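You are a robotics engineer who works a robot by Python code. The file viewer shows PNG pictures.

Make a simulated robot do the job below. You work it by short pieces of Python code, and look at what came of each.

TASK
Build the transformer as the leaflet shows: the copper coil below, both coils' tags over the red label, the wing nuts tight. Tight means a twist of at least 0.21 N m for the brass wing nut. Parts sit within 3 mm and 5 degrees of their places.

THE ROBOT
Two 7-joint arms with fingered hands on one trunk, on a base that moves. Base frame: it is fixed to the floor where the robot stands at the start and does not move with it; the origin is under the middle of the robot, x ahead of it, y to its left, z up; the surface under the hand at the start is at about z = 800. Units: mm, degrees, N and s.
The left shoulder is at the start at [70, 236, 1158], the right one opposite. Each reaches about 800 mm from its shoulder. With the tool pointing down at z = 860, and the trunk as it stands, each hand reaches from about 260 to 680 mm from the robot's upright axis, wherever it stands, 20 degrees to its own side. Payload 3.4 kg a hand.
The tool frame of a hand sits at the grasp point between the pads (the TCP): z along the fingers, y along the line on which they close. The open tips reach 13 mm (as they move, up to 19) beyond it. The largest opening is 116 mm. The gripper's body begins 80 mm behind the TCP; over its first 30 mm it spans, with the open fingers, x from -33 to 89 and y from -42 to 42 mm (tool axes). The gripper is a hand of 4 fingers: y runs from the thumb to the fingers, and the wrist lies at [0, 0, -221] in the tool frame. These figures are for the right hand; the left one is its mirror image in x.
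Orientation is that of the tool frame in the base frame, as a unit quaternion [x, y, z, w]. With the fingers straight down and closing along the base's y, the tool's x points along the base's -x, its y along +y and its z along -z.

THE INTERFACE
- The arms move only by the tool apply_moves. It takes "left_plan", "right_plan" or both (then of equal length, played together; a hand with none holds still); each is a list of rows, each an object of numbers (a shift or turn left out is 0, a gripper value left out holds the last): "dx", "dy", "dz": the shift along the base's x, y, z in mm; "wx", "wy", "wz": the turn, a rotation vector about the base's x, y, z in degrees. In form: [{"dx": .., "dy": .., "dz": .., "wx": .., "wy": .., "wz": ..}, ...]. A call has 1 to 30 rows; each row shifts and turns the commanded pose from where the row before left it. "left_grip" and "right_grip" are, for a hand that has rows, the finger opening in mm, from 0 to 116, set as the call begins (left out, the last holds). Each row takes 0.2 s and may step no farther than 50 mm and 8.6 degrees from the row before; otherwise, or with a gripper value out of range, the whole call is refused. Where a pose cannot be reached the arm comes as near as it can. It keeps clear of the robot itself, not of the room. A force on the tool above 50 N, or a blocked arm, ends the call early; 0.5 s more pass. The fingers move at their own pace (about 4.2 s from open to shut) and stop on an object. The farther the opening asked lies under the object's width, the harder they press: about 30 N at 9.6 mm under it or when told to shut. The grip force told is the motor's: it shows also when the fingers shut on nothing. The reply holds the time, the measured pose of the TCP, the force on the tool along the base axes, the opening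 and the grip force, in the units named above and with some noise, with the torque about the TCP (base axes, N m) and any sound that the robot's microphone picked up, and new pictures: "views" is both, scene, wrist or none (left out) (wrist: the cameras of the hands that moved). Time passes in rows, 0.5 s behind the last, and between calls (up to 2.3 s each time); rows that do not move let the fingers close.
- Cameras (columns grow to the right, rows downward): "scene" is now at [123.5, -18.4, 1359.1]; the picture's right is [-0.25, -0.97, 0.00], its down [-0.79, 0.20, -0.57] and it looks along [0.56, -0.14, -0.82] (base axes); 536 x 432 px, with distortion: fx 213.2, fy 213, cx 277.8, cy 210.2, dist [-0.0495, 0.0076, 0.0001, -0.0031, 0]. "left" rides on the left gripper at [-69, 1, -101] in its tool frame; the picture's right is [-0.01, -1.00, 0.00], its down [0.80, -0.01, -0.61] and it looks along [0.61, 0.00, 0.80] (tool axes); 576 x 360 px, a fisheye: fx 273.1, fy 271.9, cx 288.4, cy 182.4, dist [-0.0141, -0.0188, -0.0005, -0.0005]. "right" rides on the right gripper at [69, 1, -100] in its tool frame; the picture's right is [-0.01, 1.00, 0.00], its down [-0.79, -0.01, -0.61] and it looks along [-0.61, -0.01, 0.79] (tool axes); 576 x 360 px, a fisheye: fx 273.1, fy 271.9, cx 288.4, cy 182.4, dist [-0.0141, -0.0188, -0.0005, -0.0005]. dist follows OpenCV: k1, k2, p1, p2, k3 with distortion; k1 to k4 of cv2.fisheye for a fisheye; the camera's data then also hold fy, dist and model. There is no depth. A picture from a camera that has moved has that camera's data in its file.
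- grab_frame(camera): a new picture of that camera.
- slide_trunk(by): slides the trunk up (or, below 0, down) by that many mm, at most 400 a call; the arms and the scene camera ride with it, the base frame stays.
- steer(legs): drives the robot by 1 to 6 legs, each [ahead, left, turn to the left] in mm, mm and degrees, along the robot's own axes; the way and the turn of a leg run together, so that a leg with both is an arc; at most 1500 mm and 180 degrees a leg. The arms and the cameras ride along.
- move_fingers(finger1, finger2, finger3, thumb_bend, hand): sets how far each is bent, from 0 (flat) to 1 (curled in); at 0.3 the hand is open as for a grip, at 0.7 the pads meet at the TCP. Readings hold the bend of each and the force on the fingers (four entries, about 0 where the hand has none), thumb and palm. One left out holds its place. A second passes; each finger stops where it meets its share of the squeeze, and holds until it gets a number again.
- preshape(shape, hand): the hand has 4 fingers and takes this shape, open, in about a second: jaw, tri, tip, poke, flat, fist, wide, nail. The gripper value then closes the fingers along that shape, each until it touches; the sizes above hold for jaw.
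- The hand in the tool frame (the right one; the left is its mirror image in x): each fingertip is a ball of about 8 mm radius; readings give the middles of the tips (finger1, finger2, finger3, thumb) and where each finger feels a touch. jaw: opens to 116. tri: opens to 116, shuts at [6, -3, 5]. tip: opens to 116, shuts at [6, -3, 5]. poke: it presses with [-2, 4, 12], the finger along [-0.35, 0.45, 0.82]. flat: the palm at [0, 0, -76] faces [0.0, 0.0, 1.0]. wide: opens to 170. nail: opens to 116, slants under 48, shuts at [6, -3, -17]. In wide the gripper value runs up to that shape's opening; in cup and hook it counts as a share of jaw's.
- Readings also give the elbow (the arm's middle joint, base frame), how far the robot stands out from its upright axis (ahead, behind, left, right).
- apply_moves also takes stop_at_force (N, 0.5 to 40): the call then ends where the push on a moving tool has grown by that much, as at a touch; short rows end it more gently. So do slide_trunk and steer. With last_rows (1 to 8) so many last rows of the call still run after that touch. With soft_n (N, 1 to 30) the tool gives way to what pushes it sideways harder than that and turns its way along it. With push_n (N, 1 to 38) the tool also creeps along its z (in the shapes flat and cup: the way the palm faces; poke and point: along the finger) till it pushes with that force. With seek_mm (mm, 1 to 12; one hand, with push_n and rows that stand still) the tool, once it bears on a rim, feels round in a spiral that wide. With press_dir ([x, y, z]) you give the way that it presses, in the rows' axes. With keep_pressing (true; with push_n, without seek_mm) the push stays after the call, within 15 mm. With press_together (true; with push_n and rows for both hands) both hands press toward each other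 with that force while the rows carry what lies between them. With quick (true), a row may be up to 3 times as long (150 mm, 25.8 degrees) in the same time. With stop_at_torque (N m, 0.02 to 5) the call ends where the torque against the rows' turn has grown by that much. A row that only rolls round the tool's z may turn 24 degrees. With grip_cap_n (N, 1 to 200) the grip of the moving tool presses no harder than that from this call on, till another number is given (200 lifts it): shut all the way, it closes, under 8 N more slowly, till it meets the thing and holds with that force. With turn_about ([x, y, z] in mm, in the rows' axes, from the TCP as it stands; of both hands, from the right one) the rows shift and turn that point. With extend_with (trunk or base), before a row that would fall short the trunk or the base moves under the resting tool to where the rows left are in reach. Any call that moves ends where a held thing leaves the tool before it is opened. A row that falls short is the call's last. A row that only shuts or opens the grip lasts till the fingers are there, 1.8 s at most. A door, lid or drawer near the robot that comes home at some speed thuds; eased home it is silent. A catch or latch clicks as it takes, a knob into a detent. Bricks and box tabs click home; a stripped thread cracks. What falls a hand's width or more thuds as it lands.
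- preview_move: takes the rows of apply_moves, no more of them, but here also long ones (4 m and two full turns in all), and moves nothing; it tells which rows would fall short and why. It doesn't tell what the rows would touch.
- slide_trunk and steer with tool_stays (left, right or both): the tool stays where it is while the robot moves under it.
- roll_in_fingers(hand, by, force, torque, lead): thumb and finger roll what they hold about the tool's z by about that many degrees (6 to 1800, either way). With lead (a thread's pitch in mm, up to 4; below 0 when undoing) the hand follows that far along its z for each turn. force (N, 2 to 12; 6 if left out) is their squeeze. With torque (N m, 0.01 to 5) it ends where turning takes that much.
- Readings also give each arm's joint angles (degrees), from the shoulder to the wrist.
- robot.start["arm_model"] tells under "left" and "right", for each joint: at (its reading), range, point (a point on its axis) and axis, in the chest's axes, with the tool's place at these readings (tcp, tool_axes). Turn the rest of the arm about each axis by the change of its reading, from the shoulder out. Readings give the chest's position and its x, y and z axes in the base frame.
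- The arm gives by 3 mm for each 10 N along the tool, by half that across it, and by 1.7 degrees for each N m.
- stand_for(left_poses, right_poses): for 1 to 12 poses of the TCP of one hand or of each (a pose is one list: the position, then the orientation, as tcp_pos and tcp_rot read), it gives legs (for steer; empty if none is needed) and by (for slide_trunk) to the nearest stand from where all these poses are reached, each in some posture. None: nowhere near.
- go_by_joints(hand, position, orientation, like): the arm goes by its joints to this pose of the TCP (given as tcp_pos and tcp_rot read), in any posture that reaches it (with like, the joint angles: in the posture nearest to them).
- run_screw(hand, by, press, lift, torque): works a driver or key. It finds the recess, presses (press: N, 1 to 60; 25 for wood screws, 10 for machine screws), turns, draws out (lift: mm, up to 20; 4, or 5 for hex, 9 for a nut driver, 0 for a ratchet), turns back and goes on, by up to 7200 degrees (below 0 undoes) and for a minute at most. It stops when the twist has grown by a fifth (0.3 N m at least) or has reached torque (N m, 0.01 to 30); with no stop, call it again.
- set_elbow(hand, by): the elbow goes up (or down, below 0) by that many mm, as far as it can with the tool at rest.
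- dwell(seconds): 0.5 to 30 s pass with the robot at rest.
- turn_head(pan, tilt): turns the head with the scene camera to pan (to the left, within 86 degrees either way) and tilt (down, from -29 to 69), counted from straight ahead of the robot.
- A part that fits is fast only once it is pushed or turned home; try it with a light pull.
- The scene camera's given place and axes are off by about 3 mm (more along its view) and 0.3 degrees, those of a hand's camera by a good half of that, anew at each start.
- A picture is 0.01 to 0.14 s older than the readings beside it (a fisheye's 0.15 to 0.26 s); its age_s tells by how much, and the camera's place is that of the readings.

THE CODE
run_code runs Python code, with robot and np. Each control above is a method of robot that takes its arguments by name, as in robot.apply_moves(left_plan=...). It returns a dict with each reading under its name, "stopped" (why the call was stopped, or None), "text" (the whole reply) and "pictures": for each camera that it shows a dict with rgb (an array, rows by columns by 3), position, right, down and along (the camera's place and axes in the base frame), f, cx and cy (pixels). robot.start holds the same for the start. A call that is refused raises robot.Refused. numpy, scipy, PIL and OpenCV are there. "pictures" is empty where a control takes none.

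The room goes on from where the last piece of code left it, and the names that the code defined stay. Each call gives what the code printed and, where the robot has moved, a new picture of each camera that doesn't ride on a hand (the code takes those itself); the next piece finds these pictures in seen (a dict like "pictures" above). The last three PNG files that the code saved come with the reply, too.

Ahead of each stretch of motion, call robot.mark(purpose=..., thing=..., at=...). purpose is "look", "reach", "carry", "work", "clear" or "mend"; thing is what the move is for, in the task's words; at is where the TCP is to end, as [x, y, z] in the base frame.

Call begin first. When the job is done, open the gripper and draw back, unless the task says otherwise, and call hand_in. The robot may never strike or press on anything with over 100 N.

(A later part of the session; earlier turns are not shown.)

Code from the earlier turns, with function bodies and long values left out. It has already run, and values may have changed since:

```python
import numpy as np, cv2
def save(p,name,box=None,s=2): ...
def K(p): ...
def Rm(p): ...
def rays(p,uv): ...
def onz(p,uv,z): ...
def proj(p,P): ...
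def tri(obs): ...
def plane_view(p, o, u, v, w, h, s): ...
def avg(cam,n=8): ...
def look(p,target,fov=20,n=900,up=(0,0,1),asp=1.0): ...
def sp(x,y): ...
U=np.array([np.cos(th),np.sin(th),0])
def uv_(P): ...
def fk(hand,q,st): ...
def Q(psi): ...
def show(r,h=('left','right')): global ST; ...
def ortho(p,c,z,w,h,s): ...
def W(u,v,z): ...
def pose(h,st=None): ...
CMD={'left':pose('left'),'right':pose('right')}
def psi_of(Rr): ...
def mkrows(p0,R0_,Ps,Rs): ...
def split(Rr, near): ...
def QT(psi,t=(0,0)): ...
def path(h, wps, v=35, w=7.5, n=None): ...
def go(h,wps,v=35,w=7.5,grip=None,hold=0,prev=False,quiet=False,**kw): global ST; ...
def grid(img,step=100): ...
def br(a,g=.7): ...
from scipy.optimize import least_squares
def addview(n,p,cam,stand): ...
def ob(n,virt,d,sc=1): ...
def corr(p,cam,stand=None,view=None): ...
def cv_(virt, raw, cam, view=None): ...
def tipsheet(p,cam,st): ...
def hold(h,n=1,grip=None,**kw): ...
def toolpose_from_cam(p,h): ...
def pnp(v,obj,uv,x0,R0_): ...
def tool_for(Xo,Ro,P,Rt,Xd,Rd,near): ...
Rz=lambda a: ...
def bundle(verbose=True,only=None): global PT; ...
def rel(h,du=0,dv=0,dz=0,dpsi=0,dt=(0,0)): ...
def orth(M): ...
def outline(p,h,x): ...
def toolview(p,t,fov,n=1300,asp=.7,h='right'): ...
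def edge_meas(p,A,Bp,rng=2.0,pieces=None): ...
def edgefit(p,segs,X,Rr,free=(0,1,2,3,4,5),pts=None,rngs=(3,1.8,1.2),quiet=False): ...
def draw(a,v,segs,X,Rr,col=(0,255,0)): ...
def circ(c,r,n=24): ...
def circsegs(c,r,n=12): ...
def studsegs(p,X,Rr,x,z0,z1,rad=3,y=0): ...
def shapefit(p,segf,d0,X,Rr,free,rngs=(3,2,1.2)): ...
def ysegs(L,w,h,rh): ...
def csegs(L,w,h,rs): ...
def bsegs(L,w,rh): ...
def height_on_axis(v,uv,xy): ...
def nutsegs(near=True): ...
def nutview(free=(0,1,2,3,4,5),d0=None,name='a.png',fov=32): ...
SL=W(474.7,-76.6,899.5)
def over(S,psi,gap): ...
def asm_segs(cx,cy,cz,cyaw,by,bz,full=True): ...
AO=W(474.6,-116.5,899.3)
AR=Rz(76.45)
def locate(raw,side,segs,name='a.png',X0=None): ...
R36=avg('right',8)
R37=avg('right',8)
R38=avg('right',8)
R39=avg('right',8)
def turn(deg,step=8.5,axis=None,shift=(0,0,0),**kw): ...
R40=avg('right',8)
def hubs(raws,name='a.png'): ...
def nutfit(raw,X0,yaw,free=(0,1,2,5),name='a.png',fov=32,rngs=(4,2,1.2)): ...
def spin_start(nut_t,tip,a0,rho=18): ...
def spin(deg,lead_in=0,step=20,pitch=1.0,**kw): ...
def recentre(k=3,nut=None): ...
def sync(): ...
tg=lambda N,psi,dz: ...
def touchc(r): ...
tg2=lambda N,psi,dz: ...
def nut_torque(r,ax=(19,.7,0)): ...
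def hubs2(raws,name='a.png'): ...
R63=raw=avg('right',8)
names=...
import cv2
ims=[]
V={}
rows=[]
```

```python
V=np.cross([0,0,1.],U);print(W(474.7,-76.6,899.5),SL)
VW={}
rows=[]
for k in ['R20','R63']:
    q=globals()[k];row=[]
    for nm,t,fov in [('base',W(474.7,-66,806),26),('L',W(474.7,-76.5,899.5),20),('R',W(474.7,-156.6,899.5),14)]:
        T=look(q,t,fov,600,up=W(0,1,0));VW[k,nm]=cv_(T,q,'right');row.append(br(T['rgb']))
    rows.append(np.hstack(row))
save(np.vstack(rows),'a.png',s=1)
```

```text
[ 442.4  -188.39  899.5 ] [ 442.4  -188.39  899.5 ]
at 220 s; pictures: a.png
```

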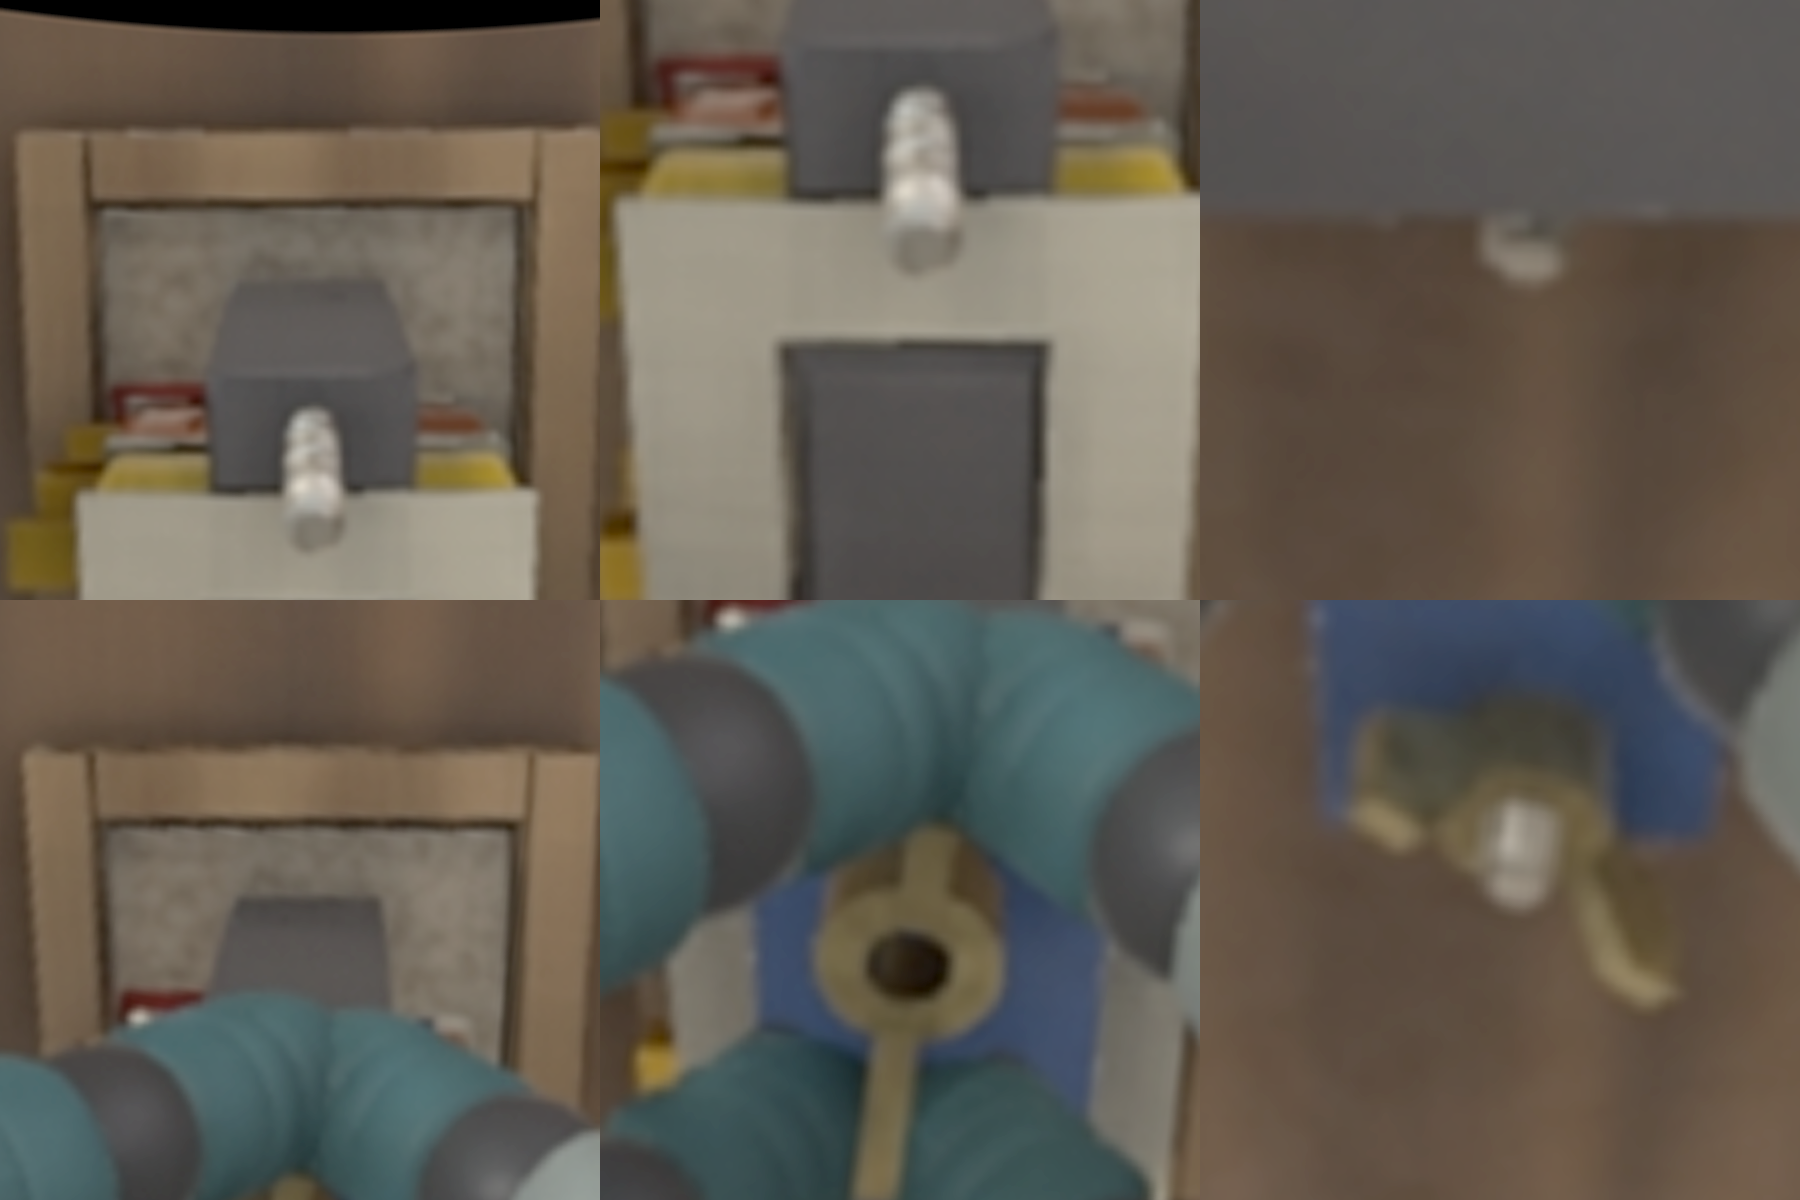

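```python
F={'R20':dict(c1=('base',(235,280),803),c2=('base',(381,280),803),f0=('base',(16,132),806),j1=('base',(86,133),806),j2=('base',(535,130),806),i1=('base',(92,202),806),i2=('base',(530,201),806),R=('R',(330,263),899.5),L=('L',(321,247),899.5)),
   'R63':dict(c1=('base',(236,299),803),c2=('base',(380,297),803),f0=('base',(24,151),806),j1=('base',(89,152),806),j2=('base',(532,152),806),i1=('base',(100,221),806),i2=('base',(526,220),806),R=('R',(318,291),899.5))}
X3={k:{n:onz(VW[k,a],np.array([px],float),z)[0] for n,(a,px,z) in F[k].items()} for k in F}
for n in F['R20']:
    print(n,uv_(X3['R20'][n]),uv_(X3['R63'][n]) if n in X3['R63'] else '', uv_(X3['R63'][n]-X3['R20'][n]) if n in X3['R63'] else '')
# translation fit
def res(x):
    return np.concatenate([(proj(VW['R63',a],X3['R20'][n]+x)[0]-px)*(1.0 if n in('R',) else .7 if n[0]=='c' else .4) for n,(a,px,z) in F['R63'].items()])
s=least_squares(res,np.zeros(3));print('shift',uv_(s.x),s.fun.round(1))
Ls=X3['R20']['L']+s.x;print('left stud',uv_(Ls))
P,Rt=toolpose_from_cam(R63,'right')
hub=onz(VW['R63','L'],np.array([[309,364.]]),P[2]-8.2)[0];print('hub',uv_(hub),Rt.inv().apply(hub-P),'to go',uv_(Ls-hub))
print(P,CMD['right'][0],pose('right')[0])
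```

```text
c1 [[461.95 -66.93 803.  ]] [[461.25 -70.57 803.  ]] [[-0.71 -3.64  0.  ]]
c2 [[486.84 -66.91 803.  ]] [[486.6  -69.95 803.  ]] [[-0.25 -3.03  0.  ]]
f0 [[426.25 -41.69 806.  ]] [[425.87 -43.96 806.  ]] [[-0.38 -2.27  0.  ]]
j1 [[437.79 -41.85 806.  ]] [[436.95 -44.06 806.  ]] [[-0.84 -2.21  0.  ]]
j2 [[511.71 -41.36 806.  ]] [[511.44 -43.62 806.  ]] [[-0.27 -2.26  0.  ]]
i1 [[438.44 -53.26 806.  ]] [[438.3  -55.99 806.  ]] [[-0.14 -2.73  0.  ]]
i2 [[511.27 -53.07 806.  ]] [[511.   -55.25 806.  ]] [[-0.27 -2.17  0.  ]]
R [[ 475.27 -157.11  899.5 ]] [[ 474.17 -160.01  899.5 ]] [[-1.1 -2.9  0. ]]
L [[474.73 -75.49 899.5 ]]  
shift [[-0.91 -2.79  0.11]] [-0.9 -3.2 -2.6 -0.8 -1.2  1.3 -0.2  1.4 -1.6  1.3 -1.8  0.2 -1.6  1.5  2.3  0.3]
left stud [[473.82 -78.27 899.61]]
hub [[474.38 -76.93 914.03]] [-3.97  1.31  8.2 ] to go [[ -0.56  -1.34 -14.42]]
[ 442.17 -184.47  922.23] [ 442.32 -184.37  923.5 ] [ 442.3 -183.5  922.8]
at 220 s; pictures: none, as the robot has not moved
```

```python
r=go('right',[rel('right',-.5,-1.0,-3),rel('right',-.5,-1.0,-11)],v=1.2,stop_at_force=2.5,hold=1)
R64=raw=avg('right',6);print(toolpose_from_cam(raw,'right')[0])
ims=[toolview(q,[-1,1,8],22,600,asp=1.2)['rgb'] for q in (R37,R63,R64)]
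save(br(np.hstack(ims),.6),'b.png',s=1)
```

```text
t 222.4 stopped stopped in row 11 (right hand): the force on the tool changed by as much as was asked; the commanded pose now lies on the row's line, as far along as the tool got base [174.3, 305.5, -4.4] chest [176.3, 303.8, 1161.4]
right [440.6, -186.0, 916.6] psi -109.8 z [-0.  0. -1.] F [-0.4, 0.5, -0.5] T [-0.01, -0.04, -0.01] w 0.0 g 13.9
   q [63.0, 112.3, -73.9, 122.5, -86.4, 77.0, -152.9] elbow uv [ 185. -153. 1203.] ff [0.0, 13.0, 12.7, 0.0, 0.0, 0.0] tips [[18.8, 7.2, 3.9], [-19.2, 7.5, 4.4], [-19.8, -6.4, 4.1], [19.1, -3.1, 2.9]] bend [0.7, 0.71, 0.71, 0.7]
  + right_touch : [None, [-17.5, 1.8, 5.5], [-18.6, -1.2, 4.1], None]
  + right joints allow a turn about the tool's z of : [320.0, -20.0]
  + stopped in row 11 (right hand) : the force on the tool changed by as much as was asked; the commanded pose now lies on the row's line, as far along as the tool got
[ 440.31 -184.67  914.91]
at 222 s; pictures: scene, b.png
```

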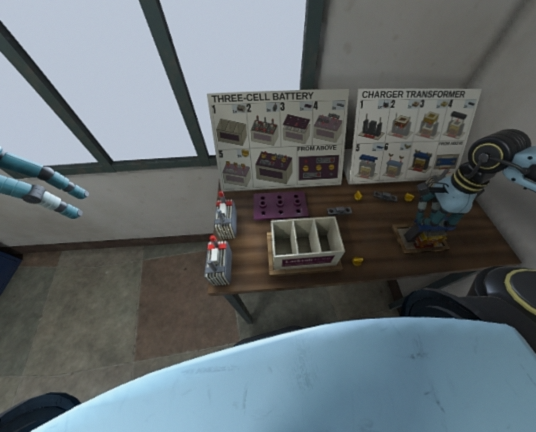

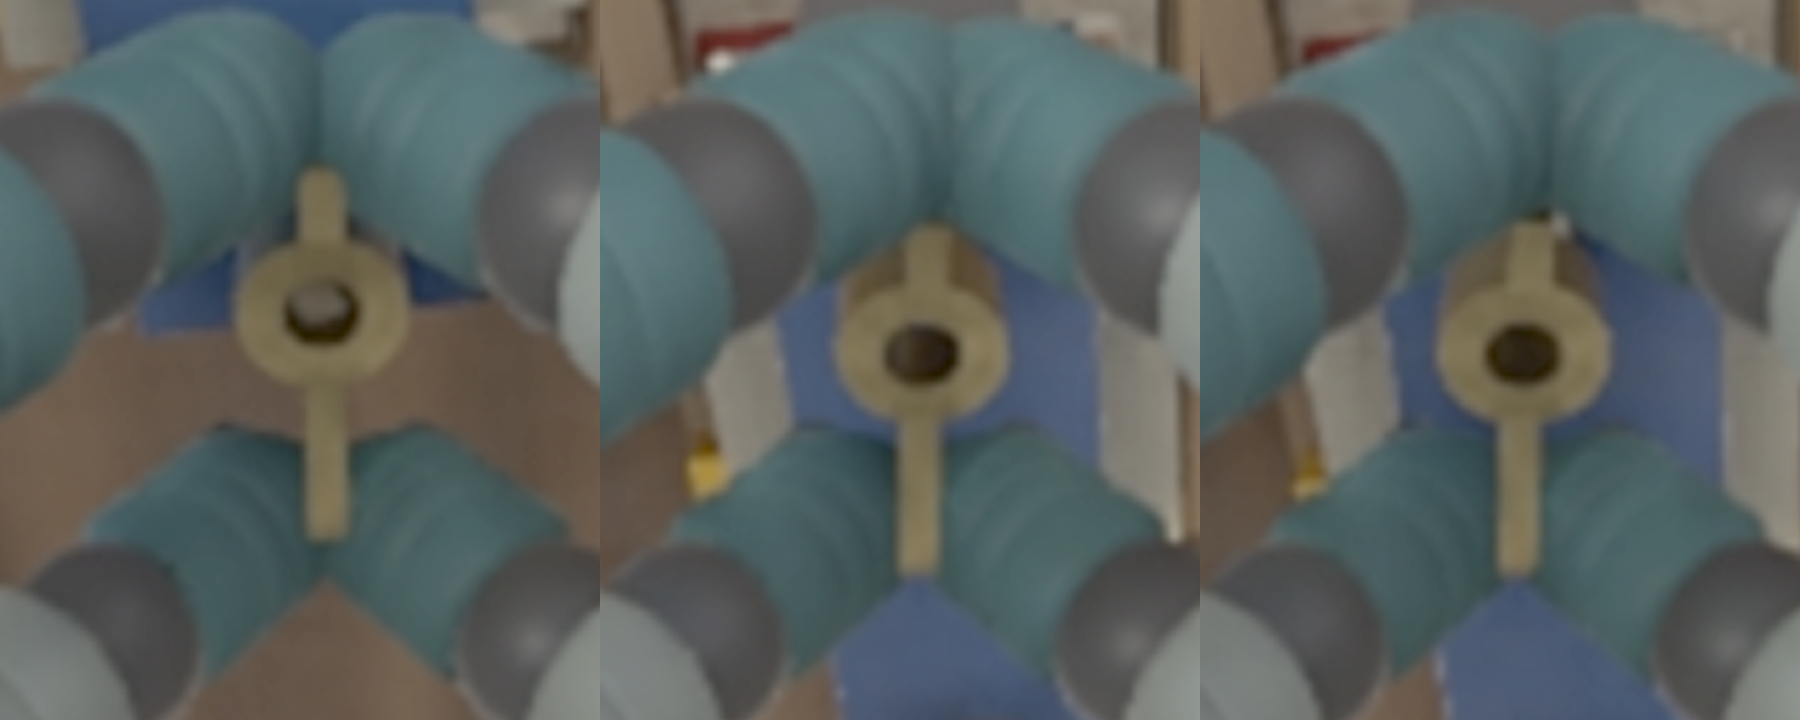

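```python
R64=avg('right',10)
rows=[]
for k in ['R63','R64']:
    q=globals()[k];row=[]
    for nm,t,fov in [('base',W(474.7,-66,806),26),('L',W(474.7,-76.5,899.5),20),('R',W(474.7,-156.6,899.5),14)]:
        T=look(q,t,fov,600,up=W(0,1,0));VW[k,nm]=cv_(T,q,'right');row.append(br(T['rgb']))
    rows.append(np.hstack(row))
save(np.vstack(rows),'a.png',s=1)
def track(k0,k1,nm,px,hw=45,sr=40):
    a=VW[k0,nm]['rgb'].astype(np.float32);b=VW[k1,nm]['rgb'].astype(np.float32);x,y=px
    a=cv2.copyMakeBorder(a,100,100,100,100,cv2.BORDER_REPLICATE);b=cv2.copyMakeBorder(b,100,100,100,100,cv2.BORDER_REPLICATE);x+=100;y+=100
    m=cv2.matchTemplate(b[y-hw-sr:y+hw+sr,x-hw-sr:x+hw+sr],a[y-hw:y+hw,x-hw:x+hw],cv2.TM_CCOEFF_NORMED);j,i=np.unravel_index(m.argmax(),m.shape)
    return (px[0]+i-sr,px[1]+j-sr)
def studfix(k):
    q=globals()[k]
    for nm,t,fov in [('base',W(474.7,-66,806),26),('L',W(474.7,-76.5,899.5),20),('R',W(474.7,-156.6,899.5),14)]:
        T=look(q,t,fov,600,up=W(0,1,0));VW[k,nm]=cv_(T,q,'right')
    F[k]={n:(a,track('R63',k,a,px),z) for n,(a,px,z) in F['R63'].items()}
    M=dict(c1=W(-12.5,8,-96.5),c2=W(12.5,8,-96.5),R=W(0.3,-80.1,0))
    s=least_squares(lambda x:np.concatenate([proj(VW[k,F[k][n][0]],x+M[n])[0]-F[k][n][1] for n in M]),SL)
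    P,Rt=toolpose_from_cam(q,'right');print(k,'stud top',uv_(s.x),'in tool',Rt.inv().apply(s.x-P),s.fun.round(1));return s.x
studfix('R63');studfix('R64')
```

```text
R63 stud top [[473.97 -77.75 901.24]] in tool [-4.83  1.04 20.99] [ 0.4 -1.7 -0.5  1.7  0.1  0. ]
R64 stud top [[474.05 -77.28 900.67]] in tool [-3.53  2.69 14.23] [-0.3 -2.1 -1.7  2.   0.9  0.1]
at 222 s; pictures: a.png
```

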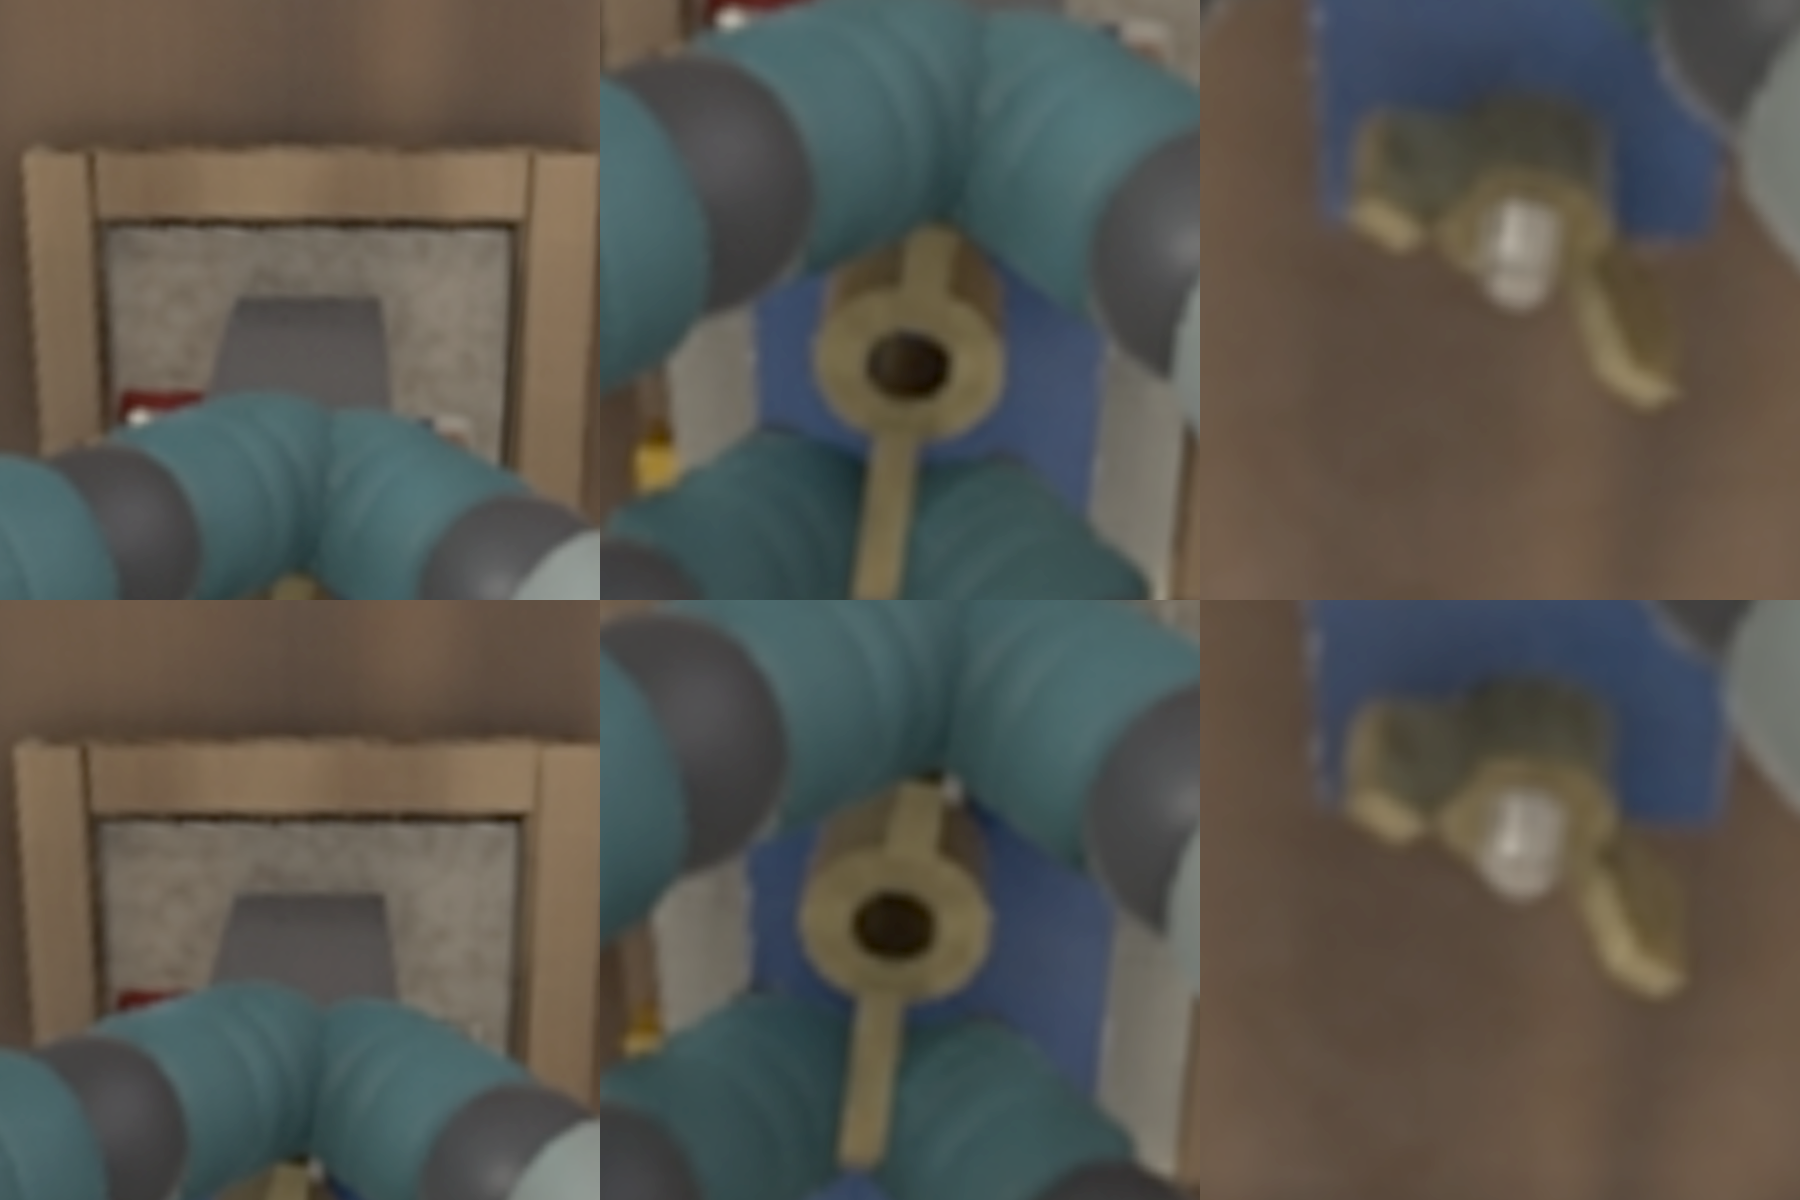

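```python
r=go('right',[rel('right',1.3,-.25,0.2),rel('right',1.3,-.25,-1),rel('right',1.3,-.25,-11)],v=1.0,stop_at_force=3,hold=1)
R65=raw=avg('right',8);print(toolpose_from_cam(raw,'right')[0]);studfix('R65')
ims=[toolview(q,[-1,1,8],22,600,asp=1.2)['rgb'] for q in (R38,R64,R65)]
save(br(np.hstack(ims),.6),'b.png',s=1)
```

```text
t 224.1 stopped stopped in row 6 (right hand): the force on the tool changed by as much as was asked; the commanded pose now lies on the row's line, as far along as the tool got base [174.3, 305.5, -4.4] chest [176.2, 303.8, 1161.4]
right [442.8, -187.0, 914.8] psi -109.8 z [-0.  0. -1.] F [-0.7, -0.2, 0.1] T [0.01, 0.03, -0.03] w 0.0 g 14.0
   q [62.8, 112.0, -73.8, 122.2, -86.4, 77.0, -152.9] elbow uv [ 187. -153. 1205.] ff [0.1, 13.0, 12.6, 0.0, 0.1, 0.0] tips [[18.8, 7.4, 4.3], [-19.2, 7.5, 4.4], [-19.8, -6.4, 4.1], [19.1, -3.1, 2.9]] bend [0.7, 0.71, 0.71, 0.71]
  + right_touch : [None, [-18.1, 1.3, 4.1], [-18.9, -0.4, 3.4], None]
  + right joints allow a turn about the tool's z of : [320.0, -20.0]
  + stopped in row 6 (right hand) : the force on the tool changed by as much as was asked; the commanded pose now lies on the row's line, as far along as the tool got
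[ 440.39 -186.07  915.64]
R65 stud top [[473.   -78.07 902.17]] in tool [-3.13  1.19 13.47] [-1.  -2.2 -1.8  2.   1.3  0.1]
at 224 s; pictures: scene, b.png
```

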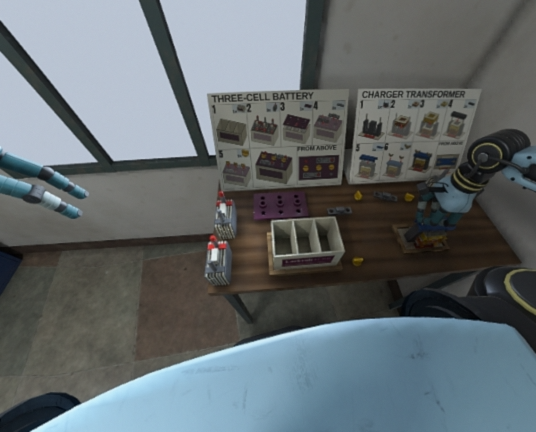

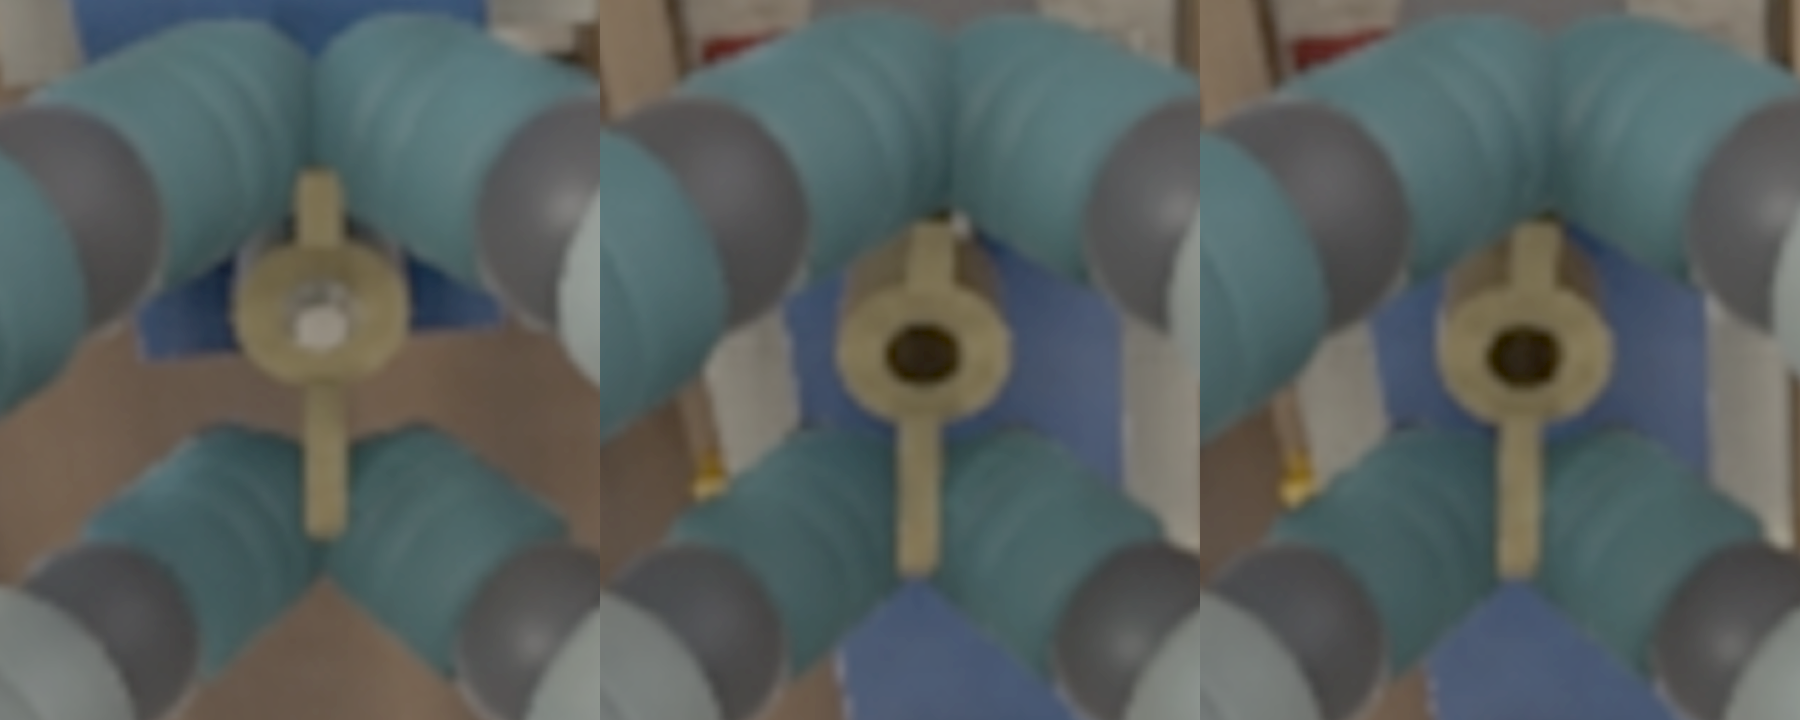

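```python
r=go('right',[rel('right',-.05,-.75,0),rel('right',-.05,-.75,-1),rel('right',-.05,-.75,-11)],v=1.0,stop_at_force=3,hold=1)
R66=raw=avg('right',8);print(toolpose_from_cam(raw,'right')[0]);studfix('R66')
ims=[toolview(q,[-1,1,8],22,600,asp=1.2)['rgb'] for q in (R38,R65,R66)]
save(br(np.hstack(ims),.6),'b.png',s=1)
```

```text
t 225.6 stopped stopped in row 5 (right hand): the force on the tool changed by as much as was asked; the commanded pose now lies on the row's line, as far along as the tool got base [174.3, 305.5, -4.4] chest [176.1, 303.8, 1161.4]
right [442.4, -187.4, 914.3] psi -109.8 z [-0.  0. -1.] F [0.2, 0.1, 0.3] T [0.01, 0.01, 0.01] w 0.0 g 13.4
   q [62.7, 112.1, -73.8, 122.2, -86.4, 76.8, -153.0] elbow uv [ 187. -153. 1205.] ff [0.0, 12.4, 11.8, 0.0, 0.0, 0.0] tips [[18.8, 7.4, 4.3], [-19.2, 7.5, 4.4], [-19.8, -6.4, 4.1], [19.2, -2.1, 2.9]] bend [0.7, 0.71, 0.71, 0.7]
  + right_touch : [None, [-18.3, 2.2, 4.0], [-19.0, -0.3, 4.3], None]
  + right joints allow a turn about the tool's z of : [320.0, -20.0]
  + stopped in row 5 (right hand) : the force on the tool changed by as much as was asked; the commanded pose now lies on the row's line, as far along as the tool got
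[ 440.04 -186.38  915.13]
R66 stud top [[472.93 -78.14 902.5 ]] in tool [-2.8   1.35 12.63] [-0.8 -2.2 -2.   2.   1.3  0.1]
at 226 s; pictures: scene, b.png
```

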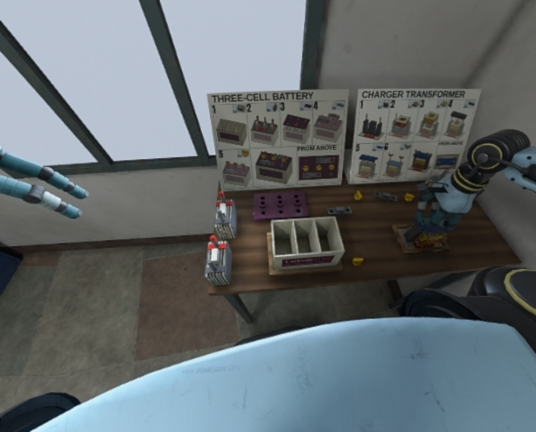

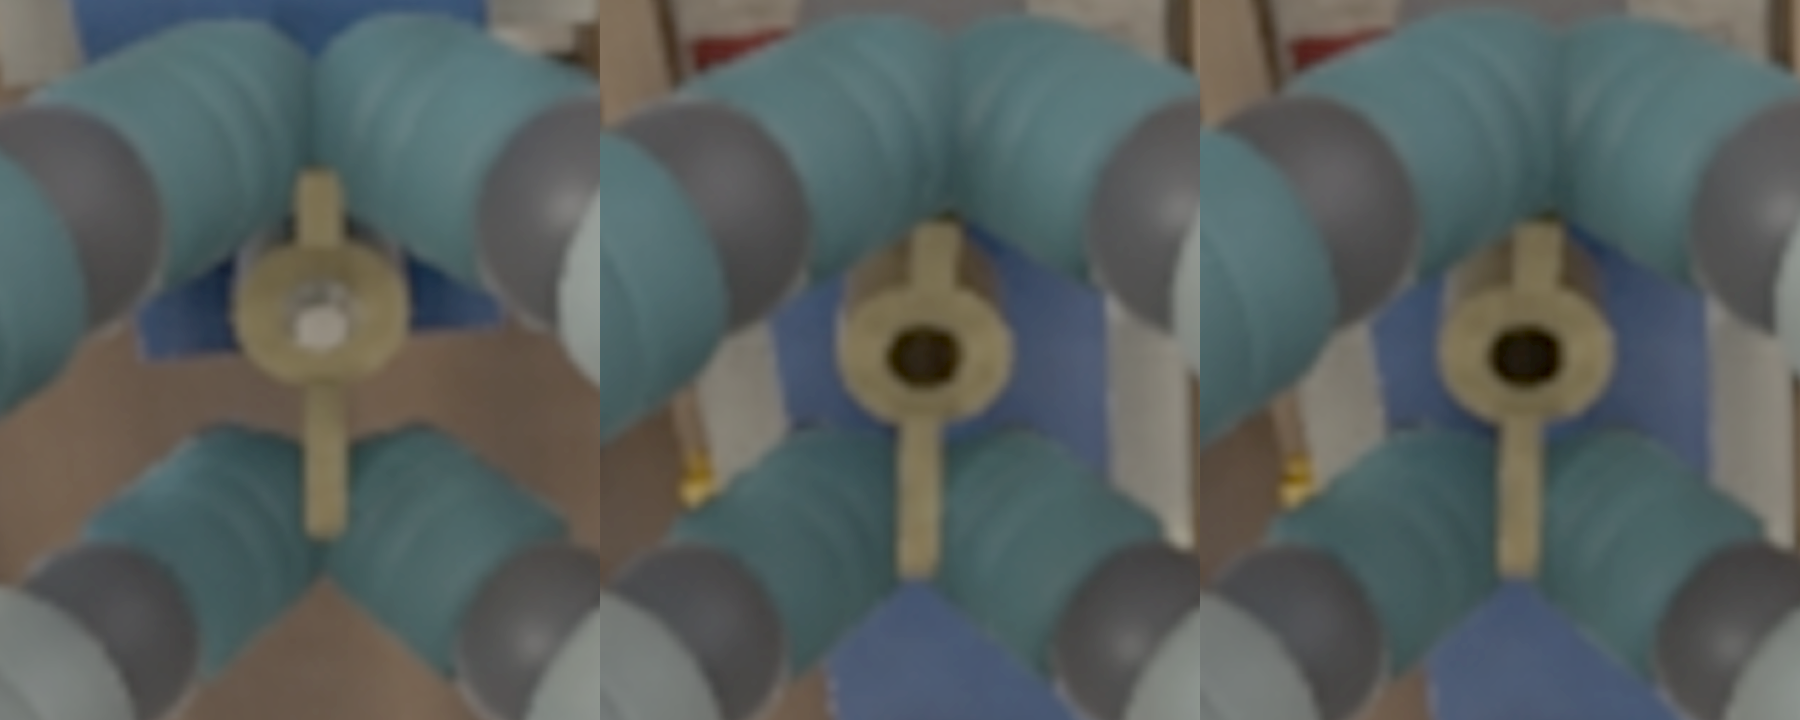

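```python
r=hold('right',6,push_n=3)
R67=raw=avg('right',8);print(toolpose_from_cam(raw,'right')[0]);studfix('R67')
ims=[toolview(q,[-1,1,8],22,600,asp=1.2)['rgb'] for q in (R36,R66,R67)]
save(br(np.hstack(ims),.45),'b.png',s=1)
```

```text
t 227.4 stopped None base [174.3, 305.5, -4.4] chest [176.2, 303.8, 1161.4]
right [442.4, -185.8, 910.0] psi -109.8 z [-0.  0. -1.] F [0.1, 0.4, 0.1] T [-0.02, 0.01, 0.0] w 0.0 g 12.6
   q [62.2, 111.8, -74.5, 122.1, -86.9, 75.8, -152.9] elbow uv [ 188. -155. 1203.] ff [0.0, 10.7, 10.4, 0.0, 0.0, 0.0] tips [[19.2, 6.1, 4.2], [-19.2, 7.5, 4.4], [-19.8, -6.4, 4.1], [19.2, -2.1, 2.9]] bend [0.71, 0.71, 0.71, 0.7]
  + left_mean force : [-0.01, 0.13, 0.04]
  + right_mean force : [0.0, -0.27, -0.09]
  + right_touch : [None, [-18.3, 1.8, 3.3], [-18.6, -0.5, 3.9], None]
  + right joints allow a turn about the tool's z of : [320.0, -20.0]
[ 442.4  -186.34  909.78]
R67 stud top [[475.15 -77.7  902.57]] in tool [-2.96  1.28  7.21] [-0.9 -2.5 -3.5  2.2  2.1  0.2]
at 227 s; pictures: scene, b.png
```

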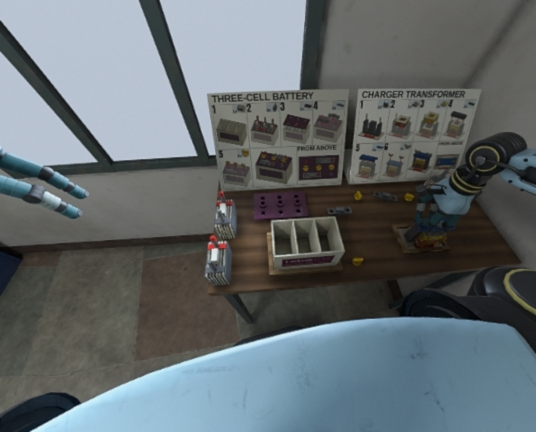

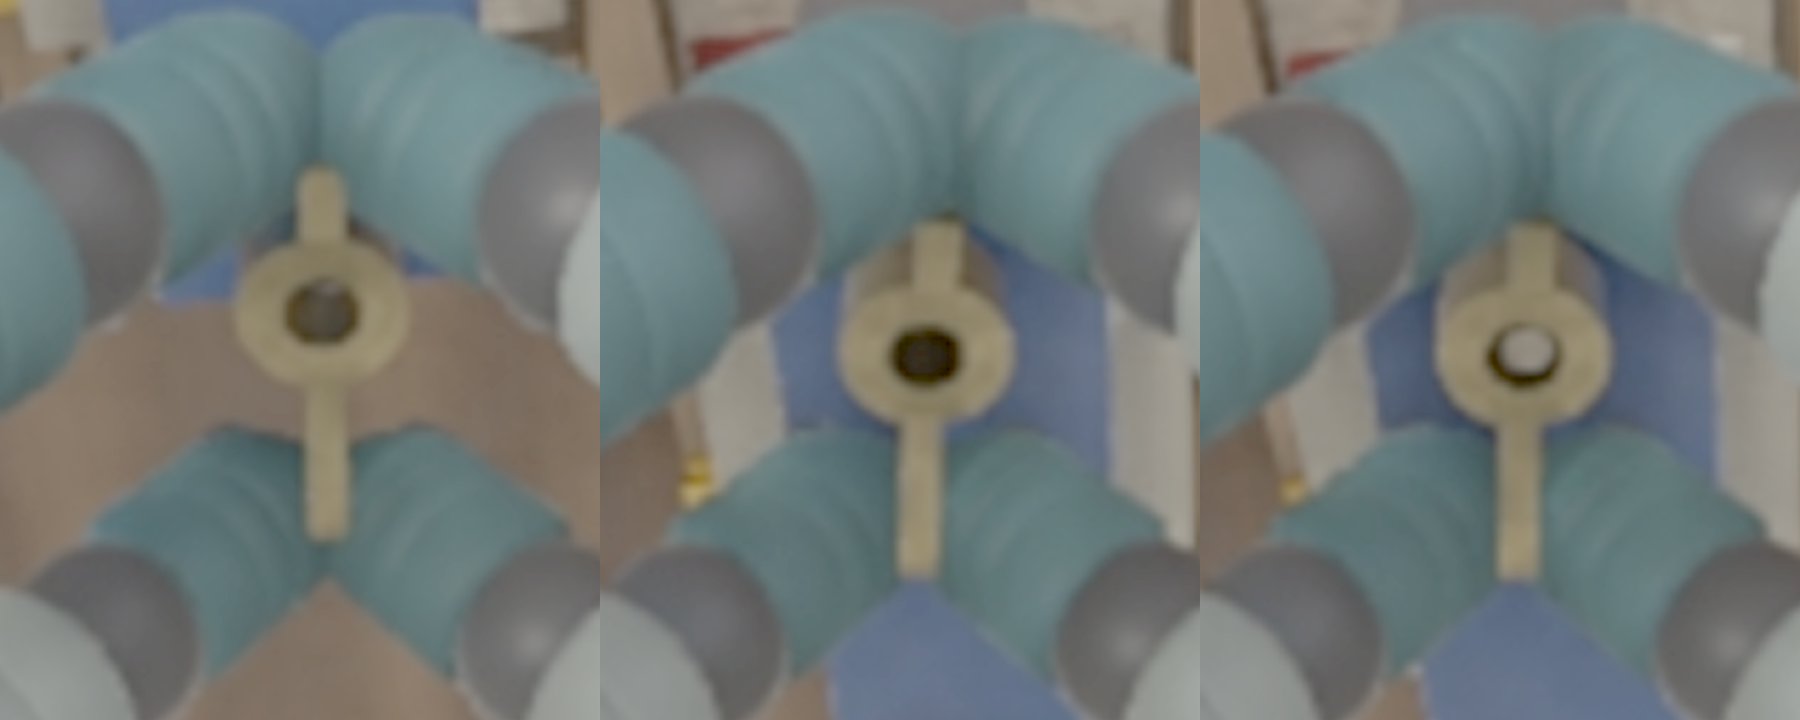

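```python
dn=np.array([-3.7,1.2,8.2])
r=go('right',[rel('right',0,0,-4)],v=1.5,stop_at_force=4)
robot.mark(purpose='work',thing='second wing nut',at=[float(x) for x in CMD['right'][0]])
r=turn(-160,push_n=3,stop_at_torque=0.25)
R68=raw=avg('right',6)
ims=[toolview(q,[-1,1,8],26,600,asp=1.2)['rgb'] for q in (R39,R68)]
save(br(np.hstack(ims),.55),'b.png',s=1)
```

```text
t 229.1 stopped stopped in row 3 (right hand): the force on the tool changed by as much as was asked; the commanded pose now lies on the row's line, as far along as the tool got base [174.3, 305.5, -4.4] chest [176.2, 303.7, 1161.4]
right [441.8, -185.5, 905.9] psi -109.8 z [-0.  0. -1.] F [0.3, 0.0, -1.8] T [0.0, 0.0, 0.02] w 0.0 g 13.9
   q [61.8, 111.6, -74.9, 121.9, -87.2, 75.1, -152.9] elbow uv [ 192. -155. 1204.] ff [0.1, 12.2, 11.6, 0.0, 0.0, 0.0] tips [[19.5, 7.6, 5.5], [-19.2, 7.5, 4.4], [-19.8, -6.4, 4.1], [19.5, -3.4, 3.6]] bend [0.7, 0.71, 0.71, 0.7]
  + right_touch : [None, [-18.1, 2.1, 4.5], [-18.8, -0.8, 4.0], None]
  + right joints allow a turn about the tool's z of : [320.0, -20.0]
  + stopped in row 3 (right hand) : the force on the tool changed by as much as was asked; the commanded pose now lies on the row's line, as far along as the tool got
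t 233.6 stopped None base [174.3, 305.6, -4.4] chest [175.1, 304.2, 1161.8]
right [443.8, -193.2, 903.8] psi -269.8 z [ 0.  0. -1.] F [-3.2, 2.4, 0.9] T [0.06, -0.01, 0.02] w 0.0 g 13.9
   q [53.0, 112.2, -68.6, 120.3, -85.0, 71.9, 5.6] elbow uv [ 195. -152. 1217.] ff [0.0, 14.7, 11.7, 0.0, 0.0, 0.1] tips [[19.2, 8.1, 3.6], [-19.2, 7.5, 4.4], [-19.1, -6.1, 3.6], [19.1, -2.5, 3.3]] bend [0.7, 0.71, 0.71, 0.71]
  + right_touch : [None, [-18.2, 1.5, 3.8], [-19.4, -0.5, 3.6], None]
  + right joints allow a turn about the tool's z of : [160.0, -170.0]
PSI 90.16208130496295
at 234 s; pictures: scene, b.png
```

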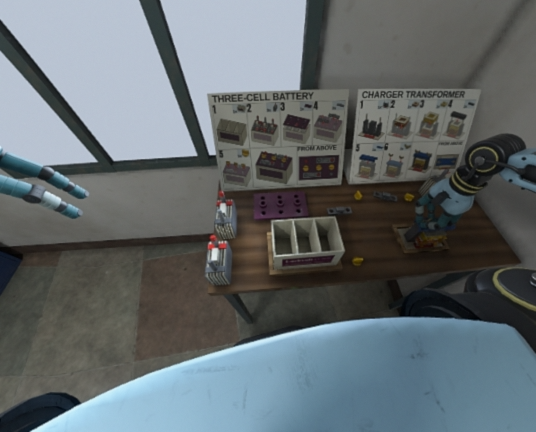

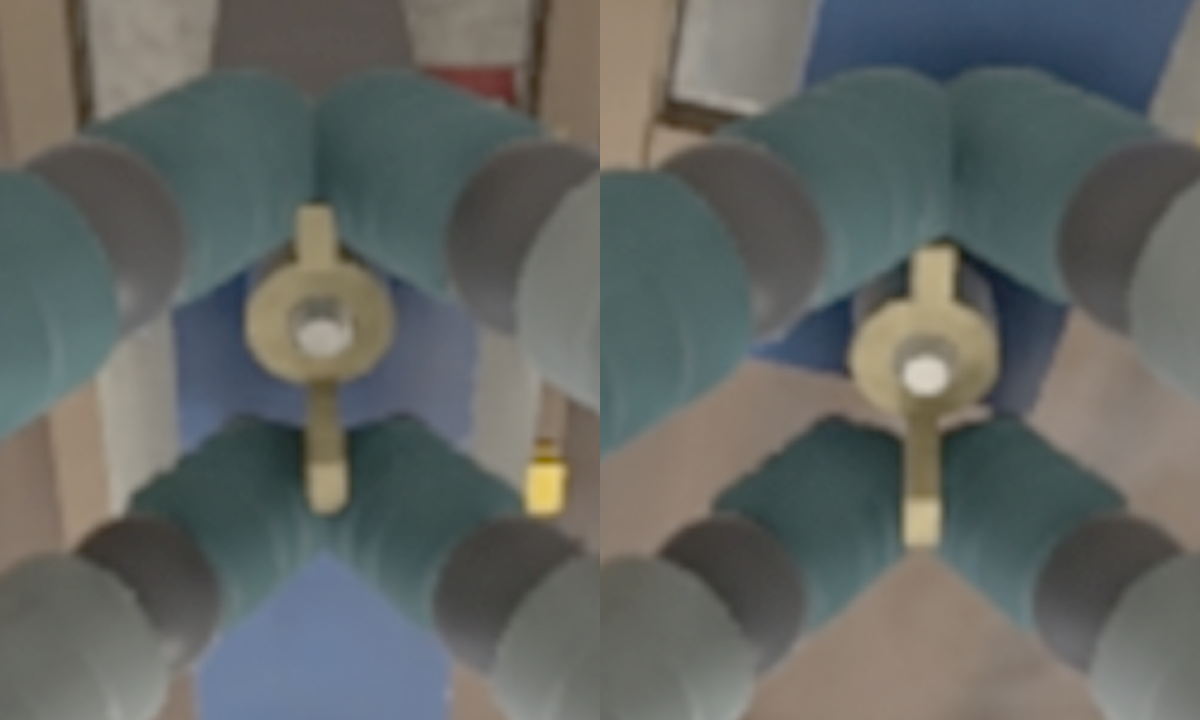

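```python
r=turn(-153,push_n=3,stop_at_torque=0.25,shift=(-.4,.3,0))
R69=raw=avg('right',6)
ims=[toolview(q,[-1,1,8],26,600,asp=1.2)['rgb'] for q in (R40,R69)]
save(br(np.hstack(ims),.55),'b.png',s=1);save(br(raw['rgb']),'a.png',s=2)
P,Rt=toolpose_from_cam(raw,'right')
print('right stud in tool',Rt.inv().apply(W(474.7,-157.5,899.5)-P))
```

```text
t 237.8 stopped None base [174.3, 305.5, -4.4] chest [176.2, 305.2, 1162.4]
right [440.0, -187.8, 902.6] psi -62.8 z [ 0. -0. -1.] F [0.8, -0.1, 2.2] T [-0.06, -0.05, 0.06] w 0.0 g 14.2
   q [43.7, 115.1, -62.3, 122.1, -82.4, 67.3, 159.0] elbow uv [ 196. -147. 1238.] ff [0.0, 14.2, 12.4, 0.1, 0.0, 0.0] tips [[19.2, 8.1, 3.6], [-19.2, 7.5, 4.4], [-19.1, -6.1, 3.6], [19.1, -2.5, 3.3]] bend [0.7, 0.71, 0.71, 0.71]
  + right_touch : [None, [-17.9, 2.1, 4.1], [-19.0, -1.6, 4.1], None]
  + right joints allow a turn about the tool's z of : [10.0, -330.0]
PSI -62.77224952598093
right stud in tool [-62.98 -51.53   4.07]
at 238 s; pictures: scene, b.png, a.png
```

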